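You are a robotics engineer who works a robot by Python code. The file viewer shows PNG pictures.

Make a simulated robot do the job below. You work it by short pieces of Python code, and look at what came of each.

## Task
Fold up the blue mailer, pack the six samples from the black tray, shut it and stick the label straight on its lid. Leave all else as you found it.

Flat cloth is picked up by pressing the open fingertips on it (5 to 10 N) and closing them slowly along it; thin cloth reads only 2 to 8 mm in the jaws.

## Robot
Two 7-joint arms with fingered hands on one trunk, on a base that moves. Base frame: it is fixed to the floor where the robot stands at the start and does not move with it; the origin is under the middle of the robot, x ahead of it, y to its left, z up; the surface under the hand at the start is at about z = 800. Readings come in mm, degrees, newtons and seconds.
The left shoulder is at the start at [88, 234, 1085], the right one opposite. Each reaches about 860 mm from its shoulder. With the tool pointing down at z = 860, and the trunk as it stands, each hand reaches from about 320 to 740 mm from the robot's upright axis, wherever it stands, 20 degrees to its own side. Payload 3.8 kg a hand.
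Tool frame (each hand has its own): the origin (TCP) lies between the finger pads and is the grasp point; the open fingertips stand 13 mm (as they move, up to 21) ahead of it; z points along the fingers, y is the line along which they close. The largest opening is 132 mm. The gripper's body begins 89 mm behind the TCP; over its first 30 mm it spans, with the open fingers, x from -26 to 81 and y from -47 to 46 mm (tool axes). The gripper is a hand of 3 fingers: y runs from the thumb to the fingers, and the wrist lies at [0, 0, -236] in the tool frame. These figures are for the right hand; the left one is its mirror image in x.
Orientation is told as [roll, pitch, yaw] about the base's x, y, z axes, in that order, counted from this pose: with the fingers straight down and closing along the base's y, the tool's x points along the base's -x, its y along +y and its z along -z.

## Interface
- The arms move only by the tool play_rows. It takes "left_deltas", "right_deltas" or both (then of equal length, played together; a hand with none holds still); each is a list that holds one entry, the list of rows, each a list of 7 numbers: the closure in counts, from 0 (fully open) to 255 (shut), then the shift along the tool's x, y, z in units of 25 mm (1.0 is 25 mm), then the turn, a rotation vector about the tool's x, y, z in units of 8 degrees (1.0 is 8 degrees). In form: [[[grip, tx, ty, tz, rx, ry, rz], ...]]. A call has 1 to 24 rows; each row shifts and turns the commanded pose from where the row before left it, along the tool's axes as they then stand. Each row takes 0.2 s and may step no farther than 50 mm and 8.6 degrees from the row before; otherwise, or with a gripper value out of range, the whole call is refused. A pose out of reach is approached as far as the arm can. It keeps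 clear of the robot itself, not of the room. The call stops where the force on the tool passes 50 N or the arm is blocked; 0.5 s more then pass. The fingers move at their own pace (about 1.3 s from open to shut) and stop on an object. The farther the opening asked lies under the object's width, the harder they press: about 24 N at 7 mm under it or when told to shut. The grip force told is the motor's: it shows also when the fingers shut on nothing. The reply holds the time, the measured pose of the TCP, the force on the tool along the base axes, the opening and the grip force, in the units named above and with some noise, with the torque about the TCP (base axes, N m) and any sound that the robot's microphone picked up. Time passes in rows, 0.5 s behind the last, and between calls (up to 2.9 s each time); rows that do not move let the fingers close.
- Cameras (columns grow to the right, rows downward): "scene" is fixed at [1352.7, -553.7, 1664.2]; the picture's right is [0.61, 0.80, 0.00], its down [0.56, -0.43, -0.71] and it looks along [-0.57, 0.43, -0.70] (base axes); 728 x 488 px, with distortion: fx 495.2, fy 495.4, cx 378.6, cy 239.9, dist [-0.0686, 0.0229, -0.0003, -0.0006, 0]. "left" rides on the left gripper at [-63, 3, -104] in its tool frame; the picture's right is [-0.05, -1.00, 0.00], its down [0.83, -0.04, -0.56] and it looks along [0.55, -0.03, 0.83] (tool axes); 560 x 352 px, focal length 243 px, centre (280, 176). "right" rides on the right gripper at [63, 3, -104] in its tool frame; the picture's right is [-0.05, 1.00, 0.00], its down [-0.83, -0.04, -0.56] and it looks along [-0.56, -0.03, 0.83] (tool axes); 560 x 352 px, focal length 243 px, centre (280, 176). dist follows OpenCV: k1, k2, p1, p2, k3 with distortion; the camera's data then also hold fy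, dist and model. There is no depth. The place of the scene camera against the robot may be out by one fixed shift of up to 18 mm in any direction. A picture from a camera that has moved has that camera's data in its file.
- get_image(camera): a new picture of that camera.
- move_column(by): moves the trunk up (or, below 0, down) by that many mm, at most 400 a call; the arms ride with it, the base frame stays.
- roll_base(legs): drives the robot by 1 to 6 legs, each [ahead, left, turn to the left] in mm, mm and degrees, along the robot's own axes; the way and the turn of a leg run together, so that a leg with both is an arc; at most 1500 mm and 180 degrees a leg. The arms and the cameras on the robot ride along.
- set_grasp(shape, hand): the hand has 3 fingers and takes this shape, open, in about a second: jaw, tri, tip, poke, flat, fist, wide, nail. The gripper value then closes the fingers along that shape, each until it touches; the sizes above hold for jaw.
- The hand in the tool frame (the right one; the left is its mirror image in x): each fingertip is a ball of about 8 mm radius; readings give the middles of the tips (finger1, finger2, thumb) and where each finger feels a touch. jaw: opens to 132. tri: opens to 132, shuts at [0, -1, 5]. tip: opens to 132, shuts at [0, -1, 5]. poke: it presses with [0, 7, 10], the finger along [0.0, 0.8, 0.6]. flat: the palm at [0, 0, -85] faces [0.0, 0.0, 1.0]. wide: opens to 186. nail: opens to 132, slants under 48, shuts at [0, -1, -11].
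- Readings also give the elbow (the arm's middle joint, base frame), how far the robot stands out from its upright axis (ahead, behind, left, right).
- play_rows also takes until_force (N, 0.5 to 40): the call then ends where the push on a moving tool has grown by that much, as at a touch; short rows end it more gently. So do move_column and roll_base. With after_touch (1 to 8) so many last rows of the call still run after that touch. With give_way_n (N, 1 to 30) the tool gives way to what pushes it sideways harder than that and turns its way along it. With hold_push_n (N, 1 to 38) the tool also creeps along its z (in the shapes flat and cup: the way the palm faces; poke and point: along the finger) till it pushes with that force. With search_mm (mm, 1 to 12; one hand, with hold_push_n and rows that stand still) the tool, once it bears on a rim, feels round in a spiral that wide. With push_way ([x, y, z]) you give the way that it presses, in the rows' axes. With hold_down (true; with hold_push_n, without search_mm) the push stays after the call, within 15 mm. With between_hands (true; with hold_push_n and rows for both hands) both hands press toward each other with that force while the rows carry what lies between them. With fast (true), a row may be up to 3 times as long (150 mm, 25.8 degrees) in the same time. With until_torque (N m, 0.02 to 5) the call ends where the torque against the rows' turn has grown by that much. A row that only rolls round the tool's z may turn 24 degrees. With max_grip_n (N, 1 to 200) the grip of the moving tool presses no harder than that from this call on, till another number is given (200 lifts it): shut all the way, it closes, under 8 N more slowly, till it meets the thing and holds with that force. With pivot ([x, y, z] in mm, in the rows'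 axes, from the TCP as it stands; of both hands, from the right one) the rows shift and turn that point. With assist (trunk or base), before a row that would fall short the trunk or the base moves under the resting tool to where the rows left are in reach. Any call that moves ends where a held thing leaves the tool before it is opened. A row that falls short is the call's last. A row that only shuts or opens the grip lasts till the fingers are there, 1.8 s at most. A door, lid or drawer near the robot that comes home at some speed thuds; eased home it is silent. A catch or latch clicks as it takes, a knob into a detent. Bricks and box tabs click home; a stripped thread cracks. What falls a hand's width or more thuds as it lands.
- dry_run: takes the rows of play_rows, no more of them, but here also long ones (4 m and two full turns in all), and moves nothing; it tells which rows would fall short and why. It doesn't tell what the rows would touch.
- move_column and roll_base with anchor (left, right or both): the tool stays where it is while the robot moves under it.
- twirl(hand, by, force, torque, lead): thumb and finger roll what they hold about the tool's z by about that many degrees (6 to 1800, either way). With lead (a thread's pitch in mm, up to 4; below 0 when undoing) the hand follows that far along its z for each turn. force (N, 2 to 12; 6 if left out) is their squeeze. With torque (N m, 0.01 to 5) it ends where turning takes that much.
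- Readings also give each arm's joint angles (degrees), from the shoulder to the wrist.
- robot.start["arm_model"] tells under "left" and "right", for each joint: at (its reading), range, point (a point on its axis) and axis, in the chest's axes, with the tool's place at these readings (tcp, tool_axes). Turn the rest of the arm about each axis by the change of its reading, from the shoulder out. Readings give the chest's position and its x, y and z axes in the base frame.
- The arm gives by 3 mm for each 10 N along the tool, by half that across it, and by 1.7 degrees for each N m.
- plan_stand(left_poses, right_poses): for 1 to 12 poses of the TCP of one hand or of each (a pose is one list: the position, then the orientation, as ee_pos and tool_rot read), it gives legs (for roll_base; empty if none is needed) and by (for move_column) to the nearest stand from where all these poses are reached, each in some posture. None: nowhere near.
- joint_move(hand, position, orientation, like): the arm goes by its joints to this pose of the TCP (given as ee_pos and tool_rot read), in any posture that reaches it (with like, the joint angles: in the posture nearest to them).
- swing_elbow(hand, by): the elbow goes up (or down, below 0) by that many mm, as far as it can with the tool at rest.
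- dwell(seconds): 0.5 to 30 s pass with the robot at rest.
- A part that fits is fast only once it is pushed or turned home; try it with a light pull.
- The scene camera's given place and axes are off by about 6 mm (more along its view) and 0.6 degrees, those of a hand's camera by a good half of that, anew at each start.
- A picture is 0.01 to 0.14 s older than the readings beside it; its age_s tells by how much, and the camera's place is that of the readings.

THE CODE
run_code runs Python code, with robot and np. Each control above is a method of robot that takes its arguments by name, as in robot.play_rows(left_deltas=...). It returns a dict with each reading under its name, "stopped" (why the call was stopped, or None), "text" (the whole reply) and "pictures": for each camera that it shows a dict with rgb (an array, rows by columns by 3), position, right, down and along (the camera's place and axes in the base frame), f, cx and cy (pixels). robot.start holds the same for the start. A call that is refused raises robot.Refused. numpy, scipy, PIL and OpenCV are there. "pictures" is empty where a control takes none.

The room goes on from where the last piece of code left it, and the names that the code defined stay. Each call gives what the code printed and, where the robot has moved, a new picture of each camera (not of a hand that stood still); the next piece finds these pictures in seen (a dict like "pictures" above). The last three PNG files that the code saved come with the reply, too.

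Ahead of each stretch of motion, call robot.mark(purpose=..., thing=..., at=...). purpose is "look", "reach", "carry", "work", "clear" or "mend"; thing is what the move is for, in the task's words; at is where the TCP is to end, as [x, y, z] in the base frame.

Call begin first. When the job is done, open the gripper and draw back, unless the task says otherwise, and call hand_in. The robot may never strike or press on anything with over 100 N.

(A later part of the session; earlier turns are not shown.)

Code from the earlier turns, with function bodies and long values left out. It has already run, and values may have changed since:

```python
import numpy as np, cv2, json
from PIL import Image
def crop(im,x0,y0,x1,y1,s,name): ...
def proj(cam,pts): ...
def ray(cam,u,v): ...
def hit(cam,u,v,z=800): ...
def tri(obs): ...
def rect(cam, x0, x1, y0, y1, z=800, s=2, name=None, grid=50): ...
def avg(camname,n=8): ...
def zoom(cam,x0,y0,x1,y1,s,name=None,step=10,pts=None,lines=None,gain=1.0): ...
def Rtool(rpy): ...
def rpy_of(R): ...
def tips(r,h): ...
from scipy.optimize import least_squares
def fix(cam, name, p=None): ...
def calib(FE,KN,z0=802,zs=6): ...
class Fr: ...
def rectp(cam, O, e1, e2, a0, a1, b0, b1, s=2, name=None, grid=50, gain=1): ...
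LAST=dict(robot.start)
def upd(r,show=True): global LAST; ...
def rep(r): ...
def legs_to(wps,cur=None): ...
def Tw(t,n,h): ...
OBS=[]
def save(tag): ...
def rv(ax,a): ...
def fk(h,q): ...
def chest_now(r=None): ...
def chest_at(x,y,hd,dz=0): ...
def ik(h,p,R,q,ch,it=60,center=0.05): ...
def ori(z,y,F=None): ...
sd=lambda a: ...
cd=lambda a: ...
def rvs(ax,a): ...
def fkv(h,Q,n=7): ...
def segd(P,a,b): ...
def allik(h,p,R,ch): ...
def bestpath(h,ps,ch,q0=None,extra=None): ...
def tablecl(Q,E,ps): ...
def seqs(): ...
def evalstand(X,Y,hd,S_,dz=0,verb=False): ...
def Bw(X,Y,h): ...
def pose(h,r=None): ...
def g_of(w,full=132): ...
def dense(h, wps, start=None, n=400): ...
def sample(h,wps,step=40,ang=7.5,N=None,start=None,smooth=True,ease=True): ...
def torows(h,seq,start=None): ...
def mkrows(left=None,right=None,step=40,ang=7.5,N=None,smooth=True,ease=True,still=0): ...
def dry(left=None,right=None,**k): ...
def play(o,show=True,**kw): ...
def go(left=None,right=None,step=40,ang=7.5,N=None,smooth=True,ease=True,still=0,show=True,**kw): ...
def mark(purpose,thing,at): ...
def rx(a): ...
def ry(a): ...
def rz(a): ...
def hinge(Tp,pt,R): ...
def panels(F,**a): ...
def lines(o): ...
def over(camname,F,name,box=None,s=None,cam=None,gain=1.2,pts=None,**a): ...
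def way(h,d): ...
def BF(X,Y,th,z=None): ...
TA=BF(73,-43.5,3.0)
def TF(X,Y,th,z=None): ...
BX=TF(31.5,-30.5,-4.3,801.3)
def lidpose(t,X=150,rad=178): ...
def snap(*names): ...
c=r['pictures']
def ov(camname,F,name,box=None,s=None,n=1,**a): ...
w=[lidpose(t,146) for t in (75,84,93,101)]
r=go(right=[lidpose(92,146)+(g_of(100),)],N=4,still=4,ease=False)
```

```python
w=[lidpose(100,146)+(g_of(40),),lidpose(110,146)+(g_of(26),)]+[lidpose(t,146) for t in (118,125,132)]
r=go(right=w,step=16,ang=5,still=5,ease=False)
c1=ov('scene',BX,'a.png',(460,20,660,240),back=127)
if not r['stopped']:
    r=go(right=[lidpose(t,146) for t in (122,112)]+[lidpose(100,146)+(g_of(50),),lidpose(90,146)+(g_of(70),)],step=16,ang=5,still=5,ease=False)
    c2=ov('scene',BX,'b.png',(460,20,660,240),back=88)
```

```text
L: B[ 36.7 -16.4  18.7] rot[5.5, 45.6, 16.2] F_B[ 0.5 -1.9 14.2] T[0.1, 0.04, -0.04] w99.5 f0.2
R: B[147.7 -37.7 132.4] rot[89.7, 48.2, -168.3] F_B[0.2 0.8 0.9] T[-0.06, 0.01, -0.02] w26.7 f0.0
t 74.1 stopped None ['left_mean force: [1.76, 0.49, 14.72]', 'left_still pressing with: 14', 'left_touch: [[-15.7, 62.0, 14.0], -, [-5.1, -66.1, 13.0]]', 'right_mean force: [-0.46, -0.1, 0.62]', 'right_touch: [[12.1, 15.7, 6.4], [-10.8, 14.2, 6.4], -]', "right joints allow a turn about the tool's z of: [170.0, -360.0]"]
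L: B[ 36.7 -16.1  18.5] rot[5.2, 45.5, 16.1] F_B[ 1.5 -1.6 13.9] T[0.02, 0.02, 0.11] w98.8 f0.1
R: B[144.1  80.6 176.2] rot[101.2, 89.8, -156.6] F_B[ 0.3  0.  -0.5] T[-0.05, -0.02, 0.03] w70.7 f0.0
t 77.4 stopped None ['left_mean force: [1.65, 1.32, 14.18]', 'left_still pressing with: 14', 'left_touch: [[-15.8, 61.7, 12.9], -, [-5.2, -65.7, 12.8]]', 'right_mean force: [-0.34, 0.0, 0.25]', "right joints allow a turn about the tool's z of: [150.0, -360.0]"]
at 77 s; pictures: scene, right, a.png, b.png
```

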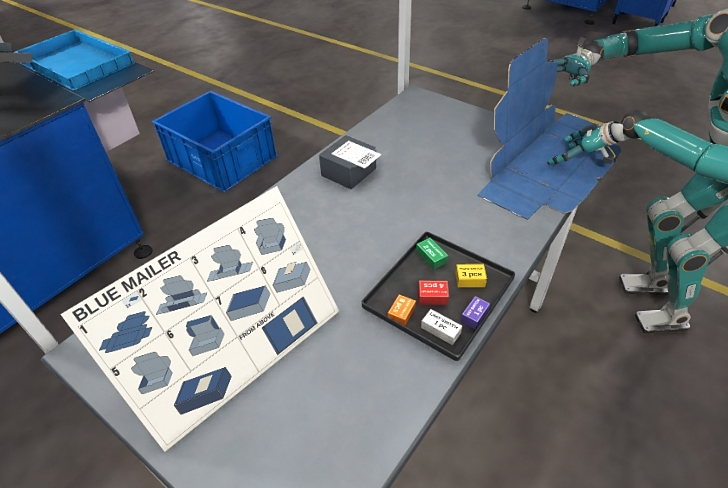

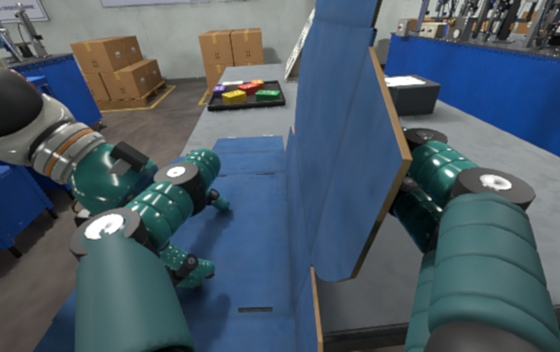

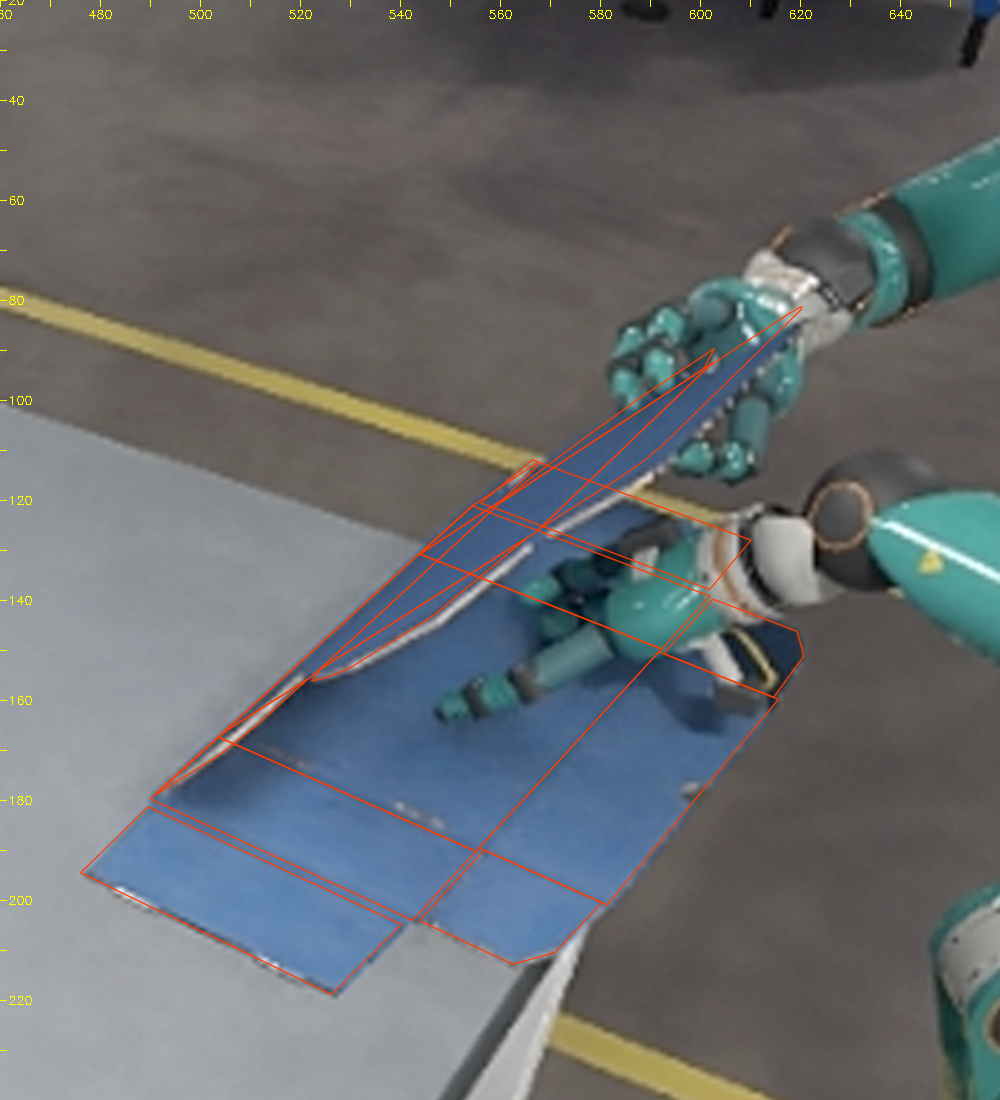

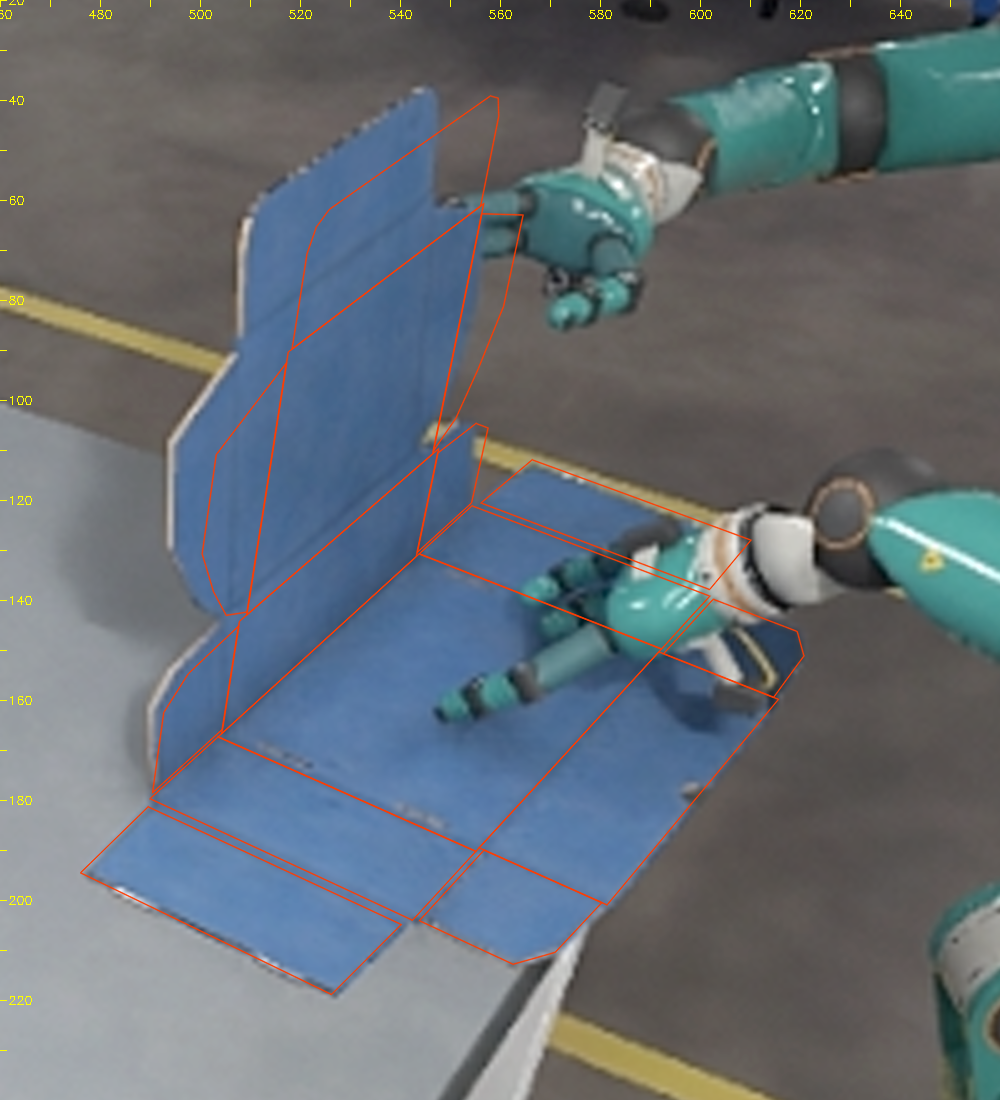

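```python
def fitbox(F,obs,free,ang,verbose=True):
    # obs: (cam(fixed), panel, vertex, u, v); free: names among X,Y,th and angles
    def un(x):
        a=dict(ang);d={'X':0,'Y':0,'th':0}
        for k,v in zip(free,x):
            (d if k in d else a)[k]=v
        return Fr(*F.w([d['X'],d['Y'],0])[:2],F.th+d['th'],F.o[2]),a
    def res(x):
        G,a=un(x);P=panels(G,**a);return np.concatenate([proj(c,P[n][i])[0]-[u,v] for c,n,i,u,v in obs])
    s=least_squares(res,[ang.get(k,0.) for k in free]);G,a=un(s.x)
    if verbose: print(dict(zip(free,s.x.round(1))),'res',s.fun)
    return G,a
r=play({'right':[[0,0,0,0,0,0,0]]*6})
c2=ov('scene',BX,'a.png',(460,20,660,240),back=75)
r=upd(robot.dwell(seconds=3),False)
c3=ov('scene',BX,'b.png',(460,20,660,240),back=75)
ov('right',BX,'c.png',back=75);
```

```text
L: B[ 36.5 -16.1  18.5] rot[5.2, 45.5, 16.1] F_B[ 0.1 -0.7 13.9] T[0.06, -0.03, 0.08] w98.7 f0.0
R: B[144.3  80.7 176.2] rot[105.3, 89.8, -152.5] F_B[ 0.2 -0.6 -0.2] T[0.01, 0.0, 0.0] w131.7 f0.0
t 79.5 stopped None ['left_mean force: [1.53, 0.57, 14.12]', 'left_still pressing with: 14', 'left_touch: [[-16.1, 62.7, 13.6], -, [-4.6, -65.5, 12.9]]', 'right_mean force: [-0.5, 0.23, -0.12]', 'right_touch: [[12.7, 52.9, -39.8], -, -]', "right joints allow a turn about the tool's z of: [150.0, -360.0]"]
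at 83 s; pictures: scene, right, a.png, b.png, c.png
```

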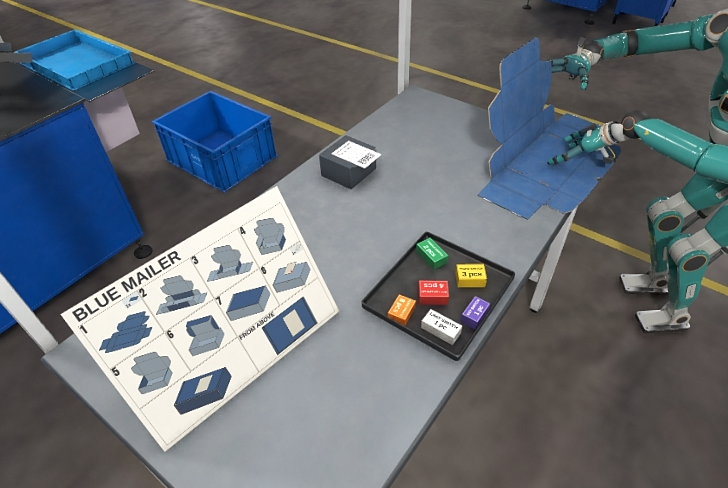

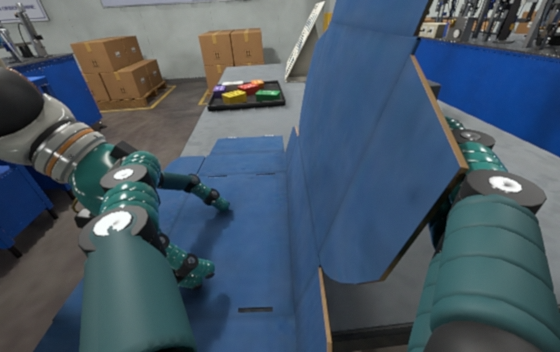

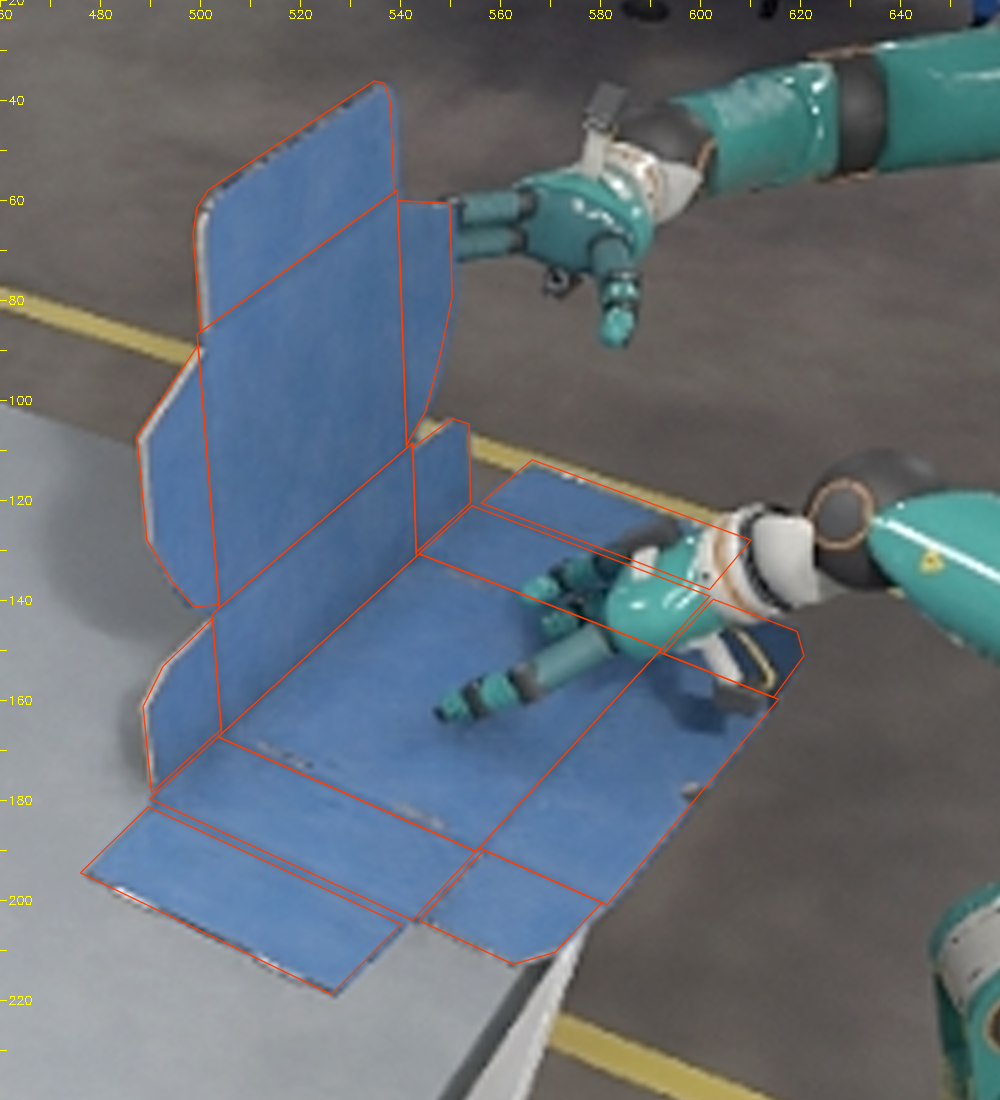

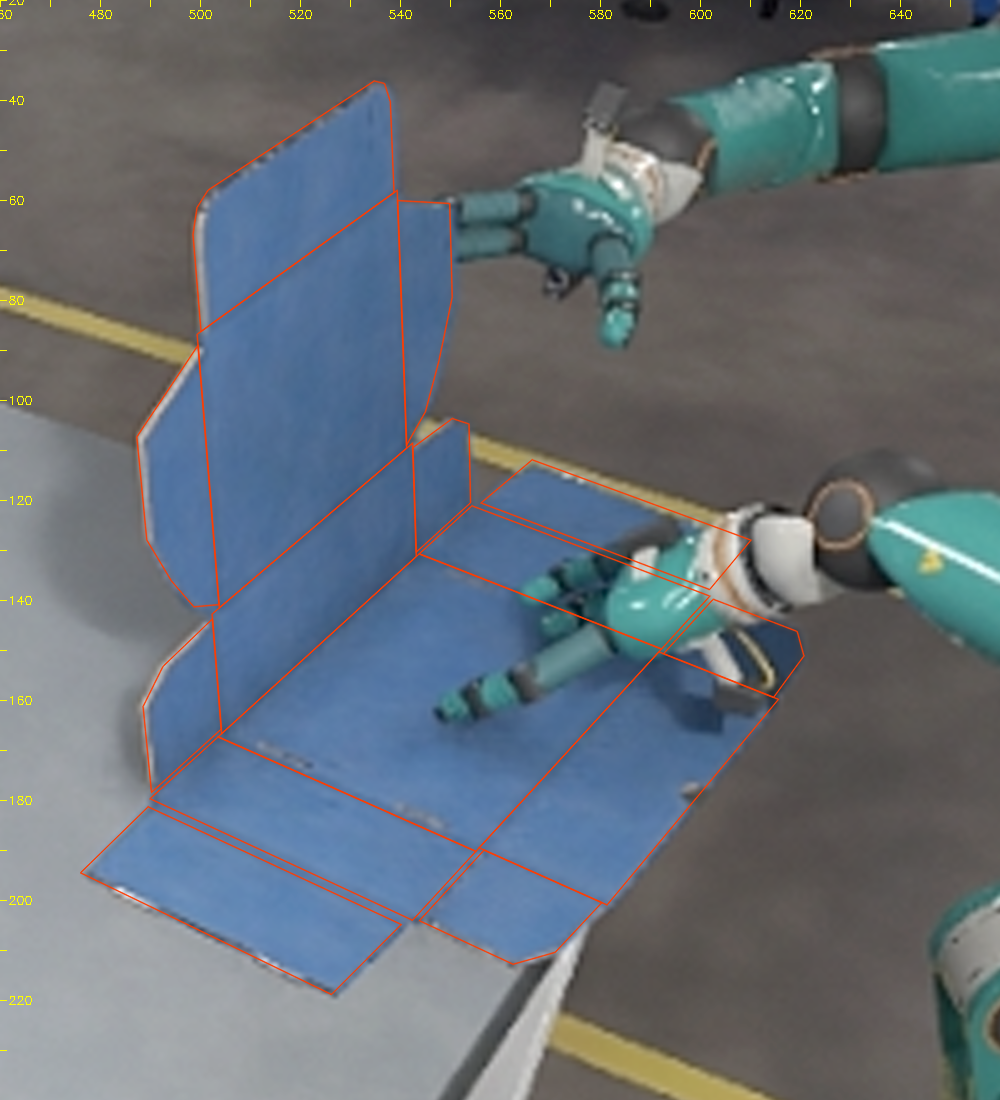

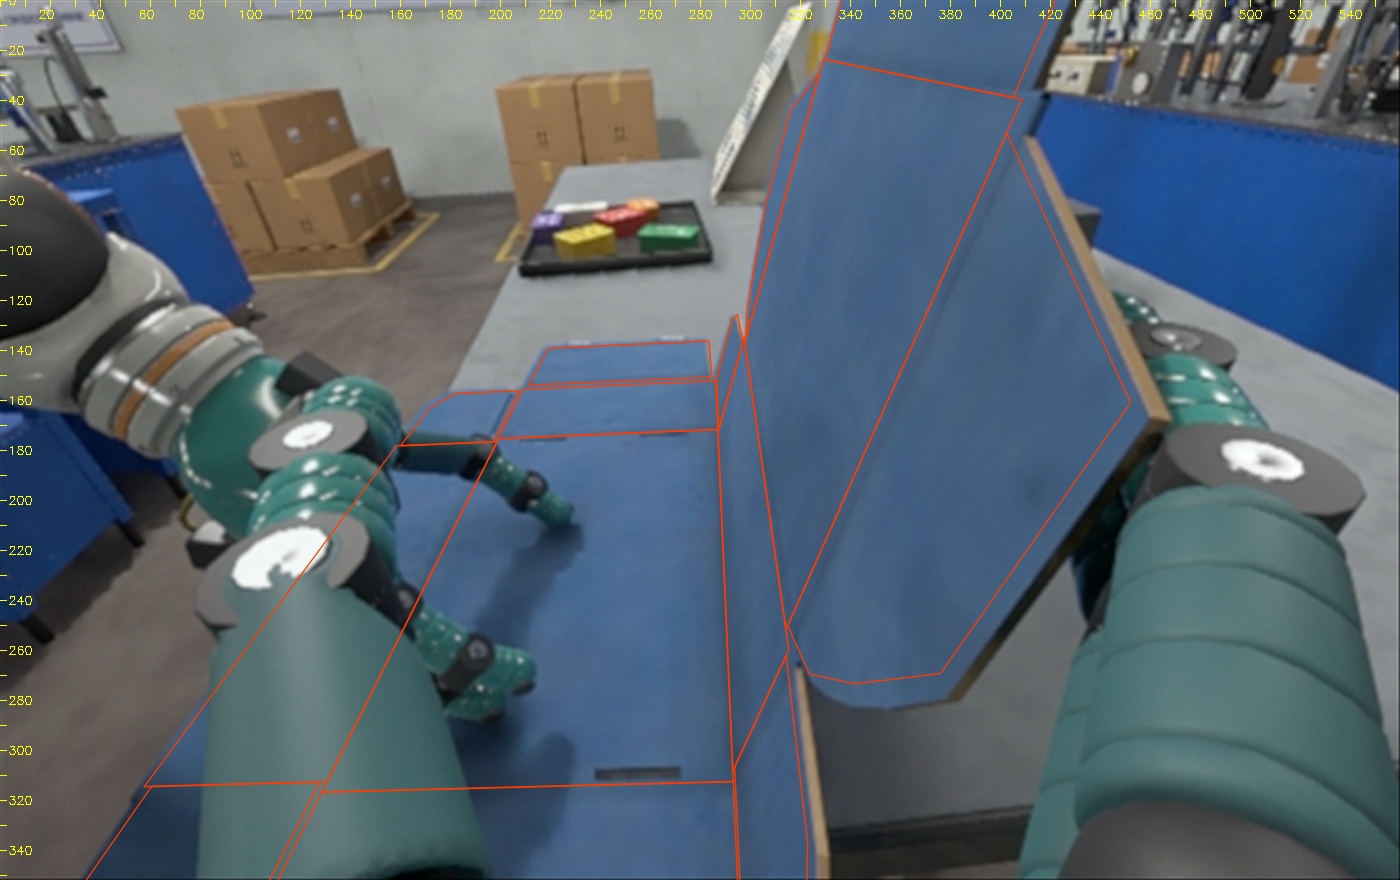

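```python
print(np.array(LAST['right_mean force'])@BX.R*10)
def meanF(h,s=8):
    r=upd(robot.dwell(seconds=s),False); f=np.array(r[h+'_mean force'])@BX.R; print(h,'F(BX)=[%.2f %.2f %.2f]'%tuple(f),r.get(h+'_touch'),r.get(h+'_torque')); return f
meanF('right',10);
print(LAST['text'])
```

```text
[ 3.3  1.  -0.8]
right F(BX)=[0.02 0.25 -0.27] [[14.6, 53.1, -40.8], None, None] [-0.01, 0.05, 0.02]
clock: 92.5
left_ee_pos: [712.8, 594.7, 820.0]
left_tool_rot: [5.5, 45.6, 16.1]
left_contact_force: [1.8, 0.1, 14.9]
left_mean force: [1.51, 0.36, 14.04]
left_still pressing with: 14
left_torque: [0.14, 0.03, -0.06]
left_gripper_width: 99.7
left_finger_force: 0.0
left_shape: jaw
left_fingertips: [[-12.3, 58.0, 5.2], [12.6, 57.6, 5.0], [-0.2, -59.0, 3.8]]
left_touch: [[-15.8, 61.7, 14.5], -, [-5.0, -65.1, 12.6]]
left_joint angles: [89.3, 60.0, -67.1, 102.5, 60.0, -41.6, -57.2]
left_elbow: [1179.5, 600.6, 1016.2]
right_ee_pos: [595.6, 679.8, 977.5]
right_tool_rot: [101.9, 89.8, -155.7]
right_contact_force: [-0.1, 0.1, 0.0]
right_mean force: [-0.25, -0.03, -0.27]
right_torque: [-0.01, 0.05, 0.02]
right_gripper_width: 130.8
right_finger_force: 0.1
right_shape: jaw
right_fingertips: [[12.0, 73.8, 4.8], [-12.7, 73.6, 4.6], [0.3, -75.9, 3.7]]
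right_touch: [[14.6, 53.1, -40.8], -, -]
right_joint angles: [58.5, 58.7, -28.3, 108.5, 73.9, -12.6, 82.2]
right_elbow: [519.0, 1202.8, 928.8]
trunk travel left (down, up): [-376.0, 106.0]
robot x, y, heading: [1049.5, 1127.8, -127.1]
stands out: [702.0, 280.0, 489.0, 545.0]
chest position: [1023.2, 1098.0, 1076.0]
chest axes: [[-0.54, -0.7122, -0.4486], [0.7968, -0.6042, 0.0], [-0.271, -0.3575, 0.8937]]
at 93 s; pictures: scene
```

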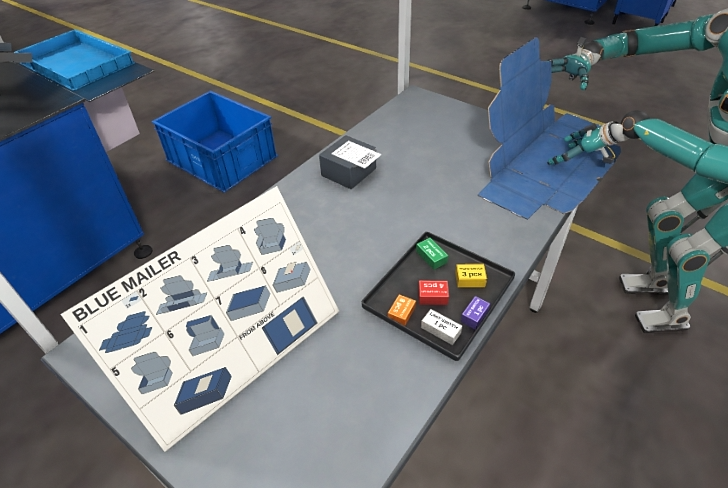

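```python
mark('clear','blue mailer: let the back wall stand',lidpose(66,146)[0])
r=go(right=[lidpose(t,146) for t in (82,74,66)],step=16,ang=5,still=4,ease=False)
c2=ov('scene',BX,'a.png',(440,20,660,240),back=60)
```

```text
L: B[ 36.4 -15.9  18.5] rot[5.5, 45.7, 16.0] F_B[ 0.1 -1.6 14.3] T[-0.04, 0.01, 0.05] w99.1 f0.0
R: B[146.3 153.8 162.5] rot[-90.2, 66.1, 11.8] F_B[-0.3  0.3  1.6] T[0.02, -0.02, -0.01] w130.8 f0.1
t 94.4 stopped None ['left_mean force: [0.81, -0.26, 14.01]', 'left_still pressing with: 14', 'left_touch: [[-15.9, 61.4, 13.2], -, [-5.1, -65.0, 12.4]]', 'right_mean force: [-0.21, 0.18, 0.18]', "right joints allow a turn about the tool's z of: [150.0, -240.0]"]
at 94 s; pictures: scene, right, a.png
```

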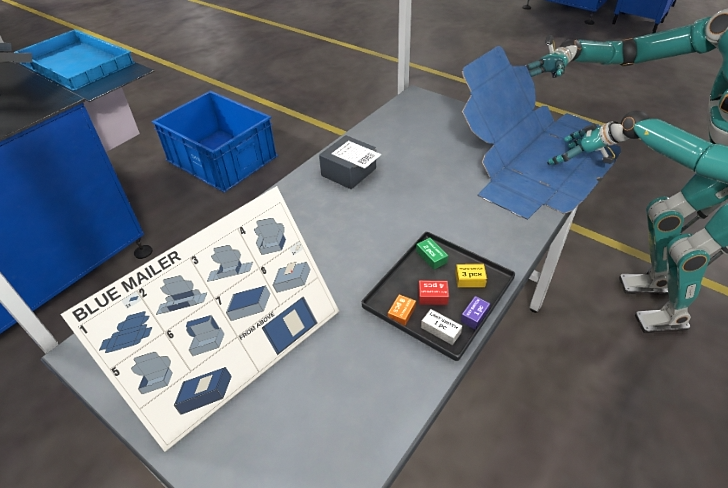

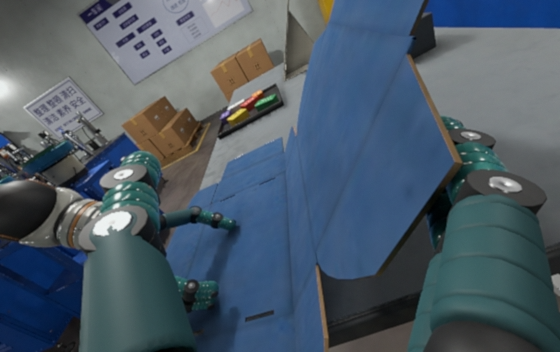

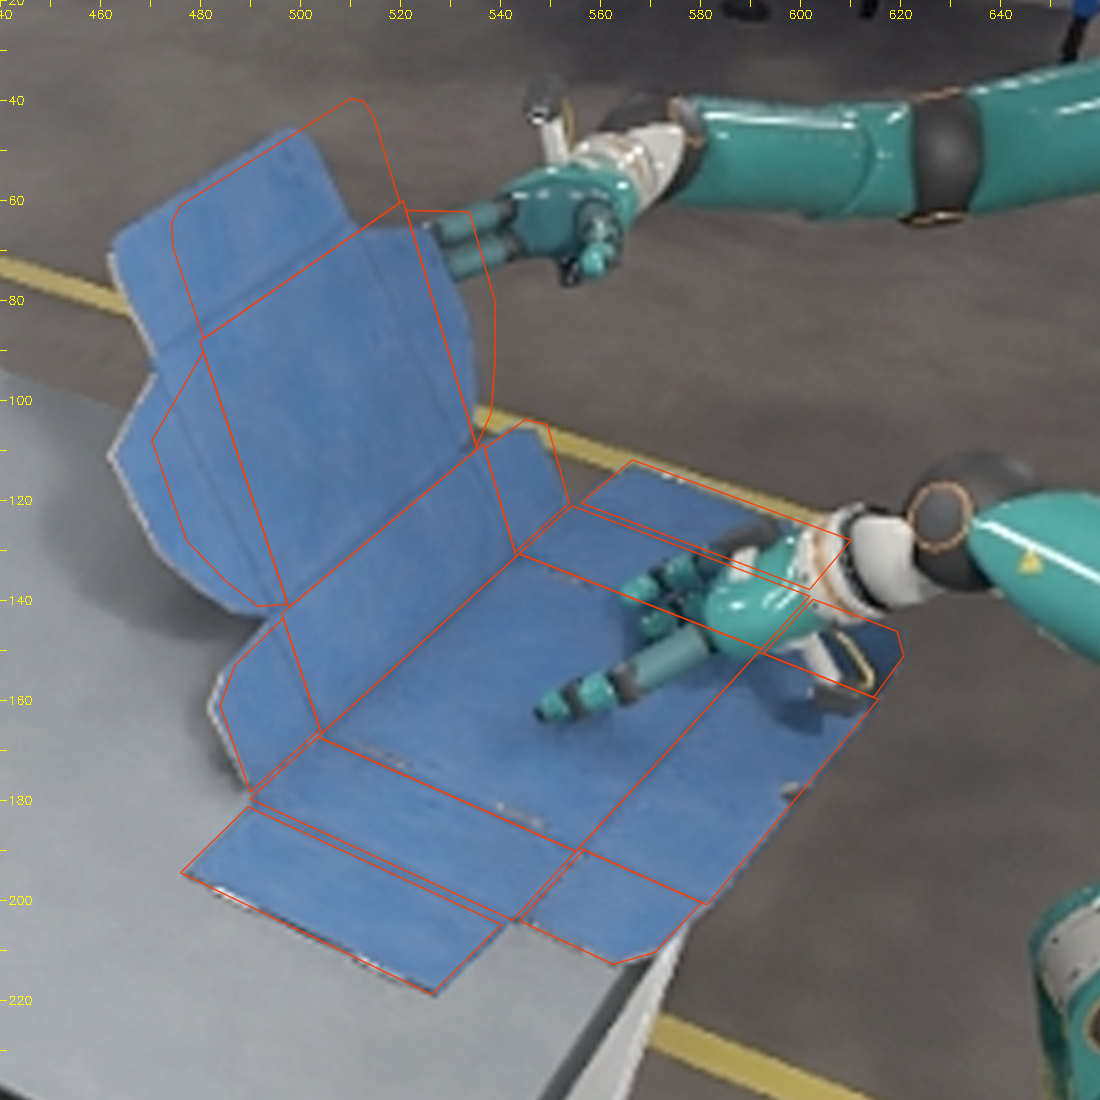

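```python
a=avg('right',2)
meanF('right',4)
b=avg('right',2)
Image.fromarray(np.hstack([zoom(a,280,40,500,352,3),zoom(b,280,40,500,352,3)])).save('a.png')
c2=ov('scene',BX,'b.png',(440,20,660,240),back=52)
```

```text
right F(BX)=[-0.02 -0.05 -0.01] None [0.0, 0.02, -0.01]
at 98 s; pictures: scene, a.png, b.png
```

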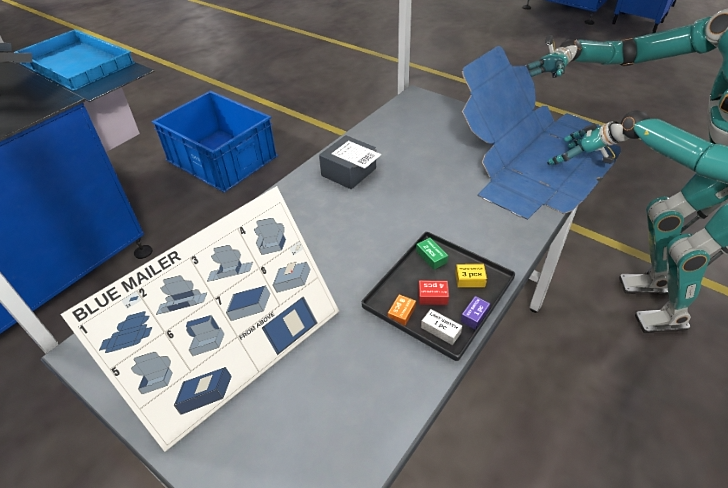

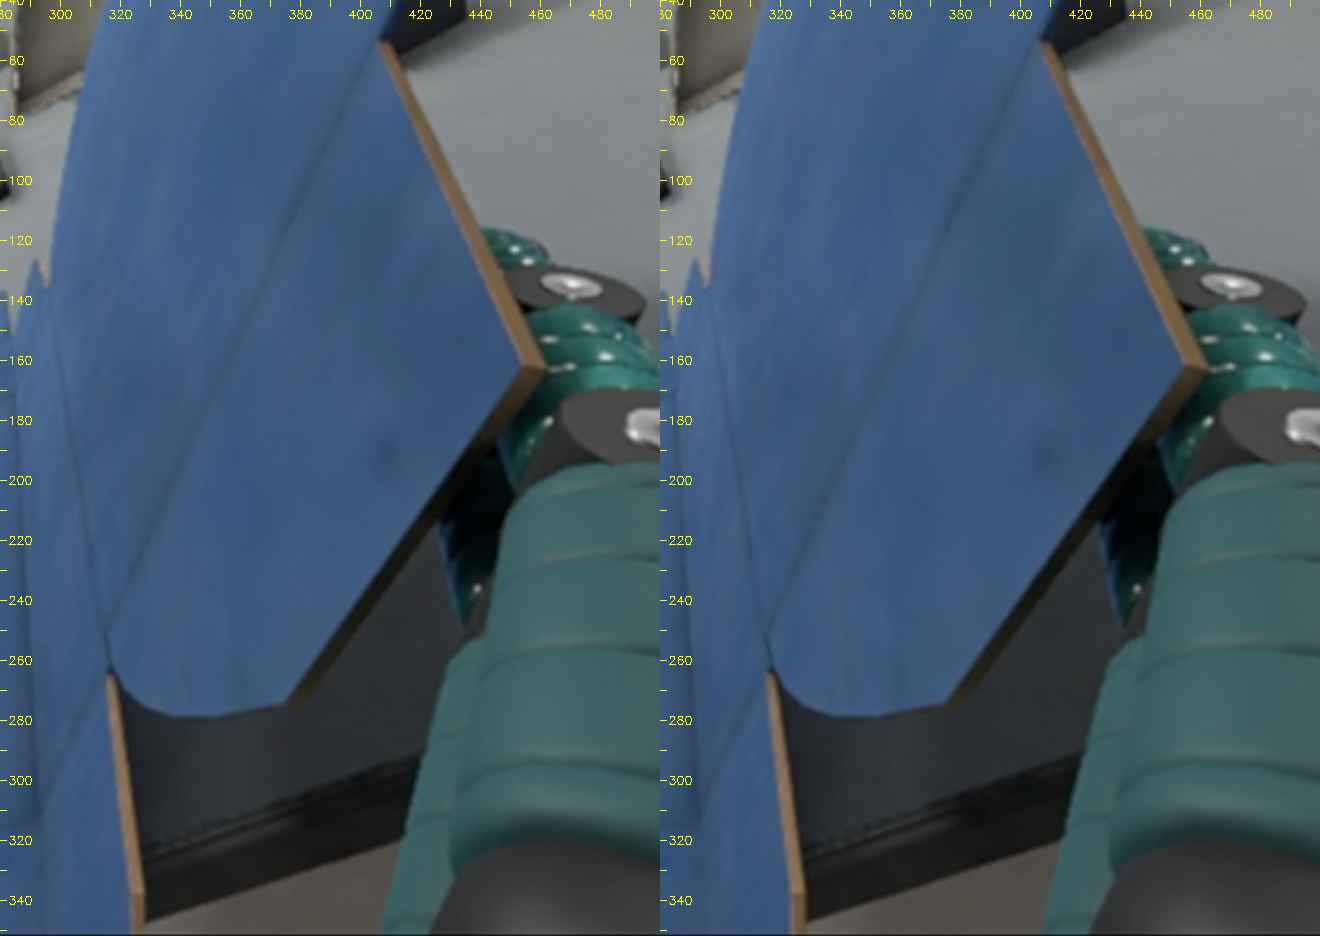

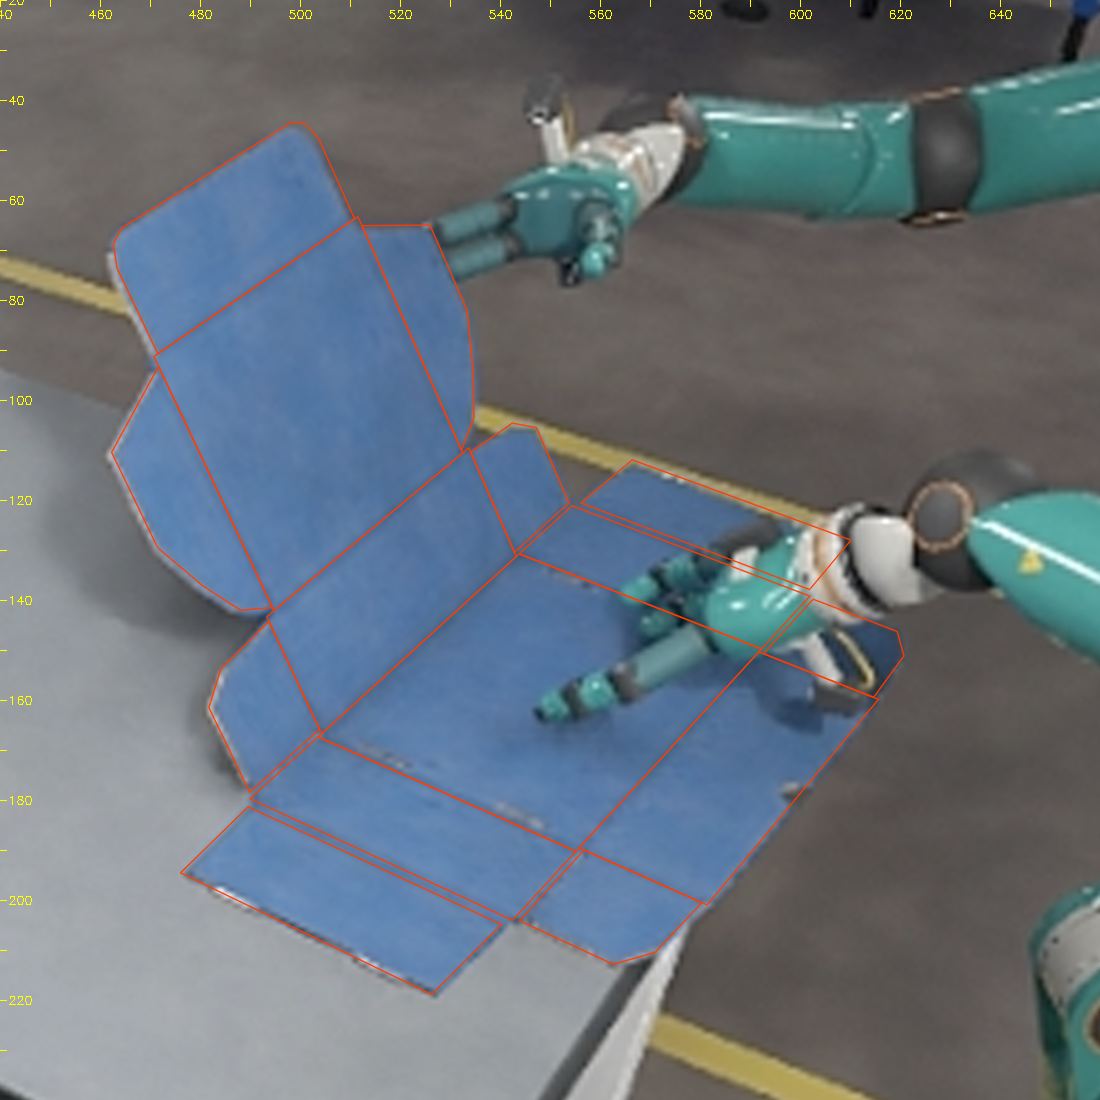

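```python
cr=fix([o for o in OBS if o[0]=='corner'][0][2]['right'],'right')
for nm,(u,v) in {'top':(350,207.5),'band':(350,203.5),'topR':(250,193),'bandR':(246,191)}.items(): print(nm,TA.l(hit(cr,u,v,799)),TA.l(hit(cr,u,v,794)))
mark('work','blue mailer: crease the back wall flat',lidpose(160,146)[0])
w=[lidpose(78,146)+(g_of(90),),lidpose(90,146)+(g_of(55),),lidpose(102,146)+(g_of(26),),lidpose(112,146),lidpose(122,146)+(g_of(14),),lidpose(130,146)+(255,)]
r=go(right=w,step=22,ang=7,still=3,ease=False,max_grip_n=14)
def frontori(pitch): return ori([0,cd(pitch),-sd(pitch)],[1,0,0],BX)
wl=[(BX.w([40,-60,30]),frontori(38),g_of(80)),(BX.w([55,-170,26]),frontori(15),g_of(20)),(BX.w([65,-190,-10]),frontori(4),255),(BX.w([70,-172,-28]),frontori(0),255)]
dry(left=wl)
print(BX.l(TA.w([100,-166,0])))
```

```text
top [  47.  -156.6   -1.8] [  43.  -154.    -6.8]
band [  52.4 -162.5   -1.8] [  48.4 -160.    -6.8]
topR [186.  -98.7  -1.8] [184.5 -95.   -6.8]
bandR [192.6 -98.7  -1.8] [191.2 -95.1  -6.8]
L: B[ 36.5 -16.1  18.7] rot[5.2, 45.6, 16.0] F_B[ 0.2 -0.9 14.4] T[0.04, 0.01, 0.07] w100.1 f0.1
R: B[146.6 -33.8 136.4] rot[90.0, 50.0, -167.6] F_B[-1.8  1.1  1. ] T[-0.01, -0.03, -0.01] w33.8 f14.1
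t 101.5 stopped None ['left_mean force: [0.83, 0.86, 13.99]', 'left_still pressing with: 14', 'left_touch: [[-16.1, 61.3, 14.5], -, [-4.7, -65.6, 13.0]]', 'right_mean force: [-0.43, -0.68, 0.57]', 'right_touch: [[11.2, 15.1, 4.3], [-10.9, 14.5, 2.6], -]', "right joints allow a turn about the tool's z of: [170.0, -360.0]"]
8 rows: every row is in reach
left fingertips at the last pose, as now bent (base frame): [[844.0, 716.0, 754.0], [844.0, 715.0, 778.0], [869.0, 602.0, 765.0]]
[  78.5 -130.    -0.5]
at 102 s; pictures: scene, right
```

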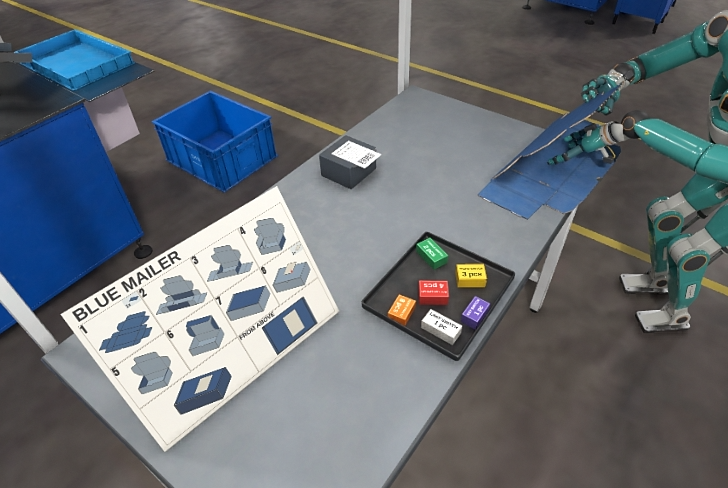

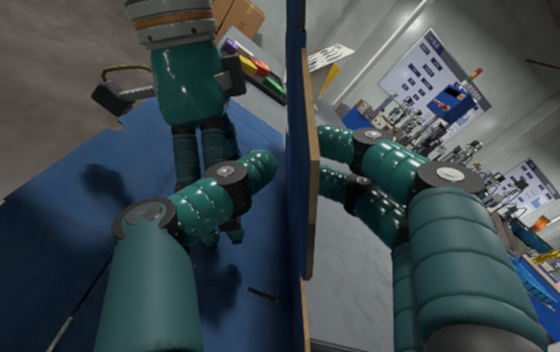

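```python
print(LAST['right_fingertips'])
r=play({'right':[[255,0,0,0,0,0,0]]*3},max_grip_n=14)
print(LAST['right_fingertips'])
```

```text
[[12.0, 22.1, 3.2], [-11.6, 21.5, 2.1], [0.1, -17.7, 0.5]]
L: B[ 36.5 -16.   18.7] rot[5.3, 45.6, 16.1] F_B[-0.9 -1.2 13.5] T[0.15, 0.0, -0.03] w99.7 f0.0
R: B[146.8 -34.5 136.8] rot[90.2, 49.8, -167.8] F_B[5.1 0.8 0.7] T[-0.03, 0.02, 0.01] w8.5 f14.1
t 103.1 stopped None ['left_mean force: [1.3, -0.21, 13.88]', 'left_still pressing with: 14', 'left_touch: [[-15.8, 61.6, 14.1], -, [-5.5, -66.5, 13.1]]', 'right_mean force: [-1.07, 1.86, 0.37]', 'right_touch: [[10.6, 2.0, 4.9], [-12.1, 2.8, 3.7], [-0.5, 0.0, 0.4]]', "right joints allow a turn about the tool's z of: [170.0, -360.0]"]
[[12.0, 7.8, 3.7], [-12.8, 9.2, 4.0], [-0.1, -6.5, 0.9]]
at 103 s; pictures: scene, right
```

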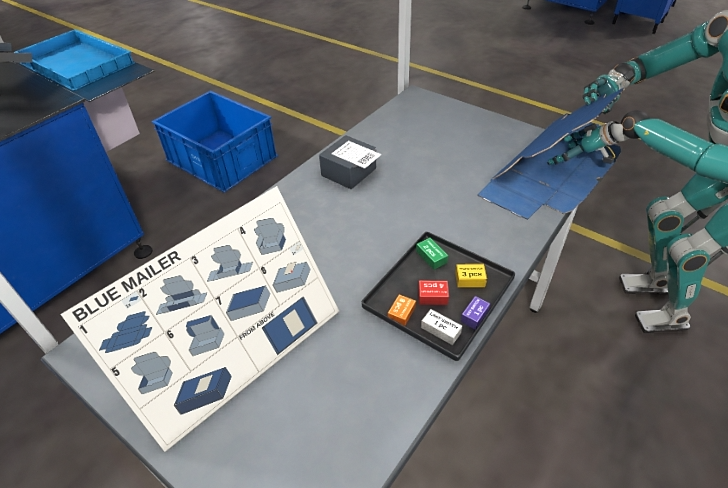

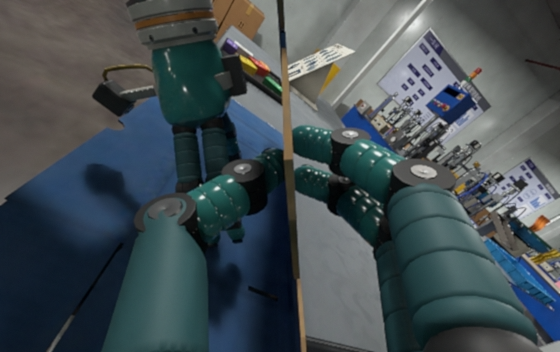

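```python
wl=[(BX.w([40,-55,32]),frontori(39),g_of(85)),(BX.w([55,-172,32]),frontori(15),g_of(20)),(BX.w([65,-184,-6]),frontori(5),g_of(6)),(BX.w([68,-172,-28]),frontori(0),g_of(4)),(BX.w([70,-152,-28]),frontori(0),g_of(4))]
mark('reach','blue mailer: front wall',wl[-1][0])
r=go(left=wl,step=22,ang=7)
assert not r['stopped']
mark('work','blue mailer: crease the back wall flat',lidpose(160,146)[0])
r=go(right=[lidpose(t,146) for t in (138,146,153,160)],step=12,ang=4,ease=False,still=4,until_force=8)
ov('scene',BX,'a.png',(460,60,700,260),back=160)
ov('right',BX,'b.png',back=160);
```

```text
L: B[  69.5 -155.8  -36.7] rot[14.3, 89.1, 26.4] F_B[ 0.3 -0.2  0.3] T[-0.03, 0.01, 0.03] w3.9 f0.0
R: B[144.5 -33.3 136.6] rot[90.1, 49.9, -167.7] F_B[0.1 0.3 2.7] T[-0.03, 0.04, -0.01] w6.6 f13.8
t 106.2 stopped None ['right_touch: [[10.7, 2.0, 4.0], [-11.4, 3.5, 4.2], [-0.4, -0.8, 1.2]]', "left joints allow a turn about the tool's z of: [190.0, -300.0]"]
L: B[  69.3 -155.7  -36.7] rot[14.1, 89.1, 26.1] F_B[-0.1 -0.1  0. ] T[-0.01, 0.01, 0.03] w3.9 f0.0
R: B[146.8 -87.6  59.5] rot[90.0, 20.0, -167.9] F_B[0.2 0.9 2.5] T[-0.06, 0.11, -0.02] w6.5 f14.3
t 110.9 stopped None ['left_mean force: [0.2, 0.07, -0.56]', 'right_mean force: [-1.48, 0.0, 3.63]', 'right_touch: [[10.5, 0.5, 4.2], [-13.2, 5.6, 4.8], [0.7, 0.2, 1.3]]', "right joints allow a turn about the tool's z of: [190.0, -340.0]"]
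at 111 s; pictures: scene, right, left, a.png, b.png
```

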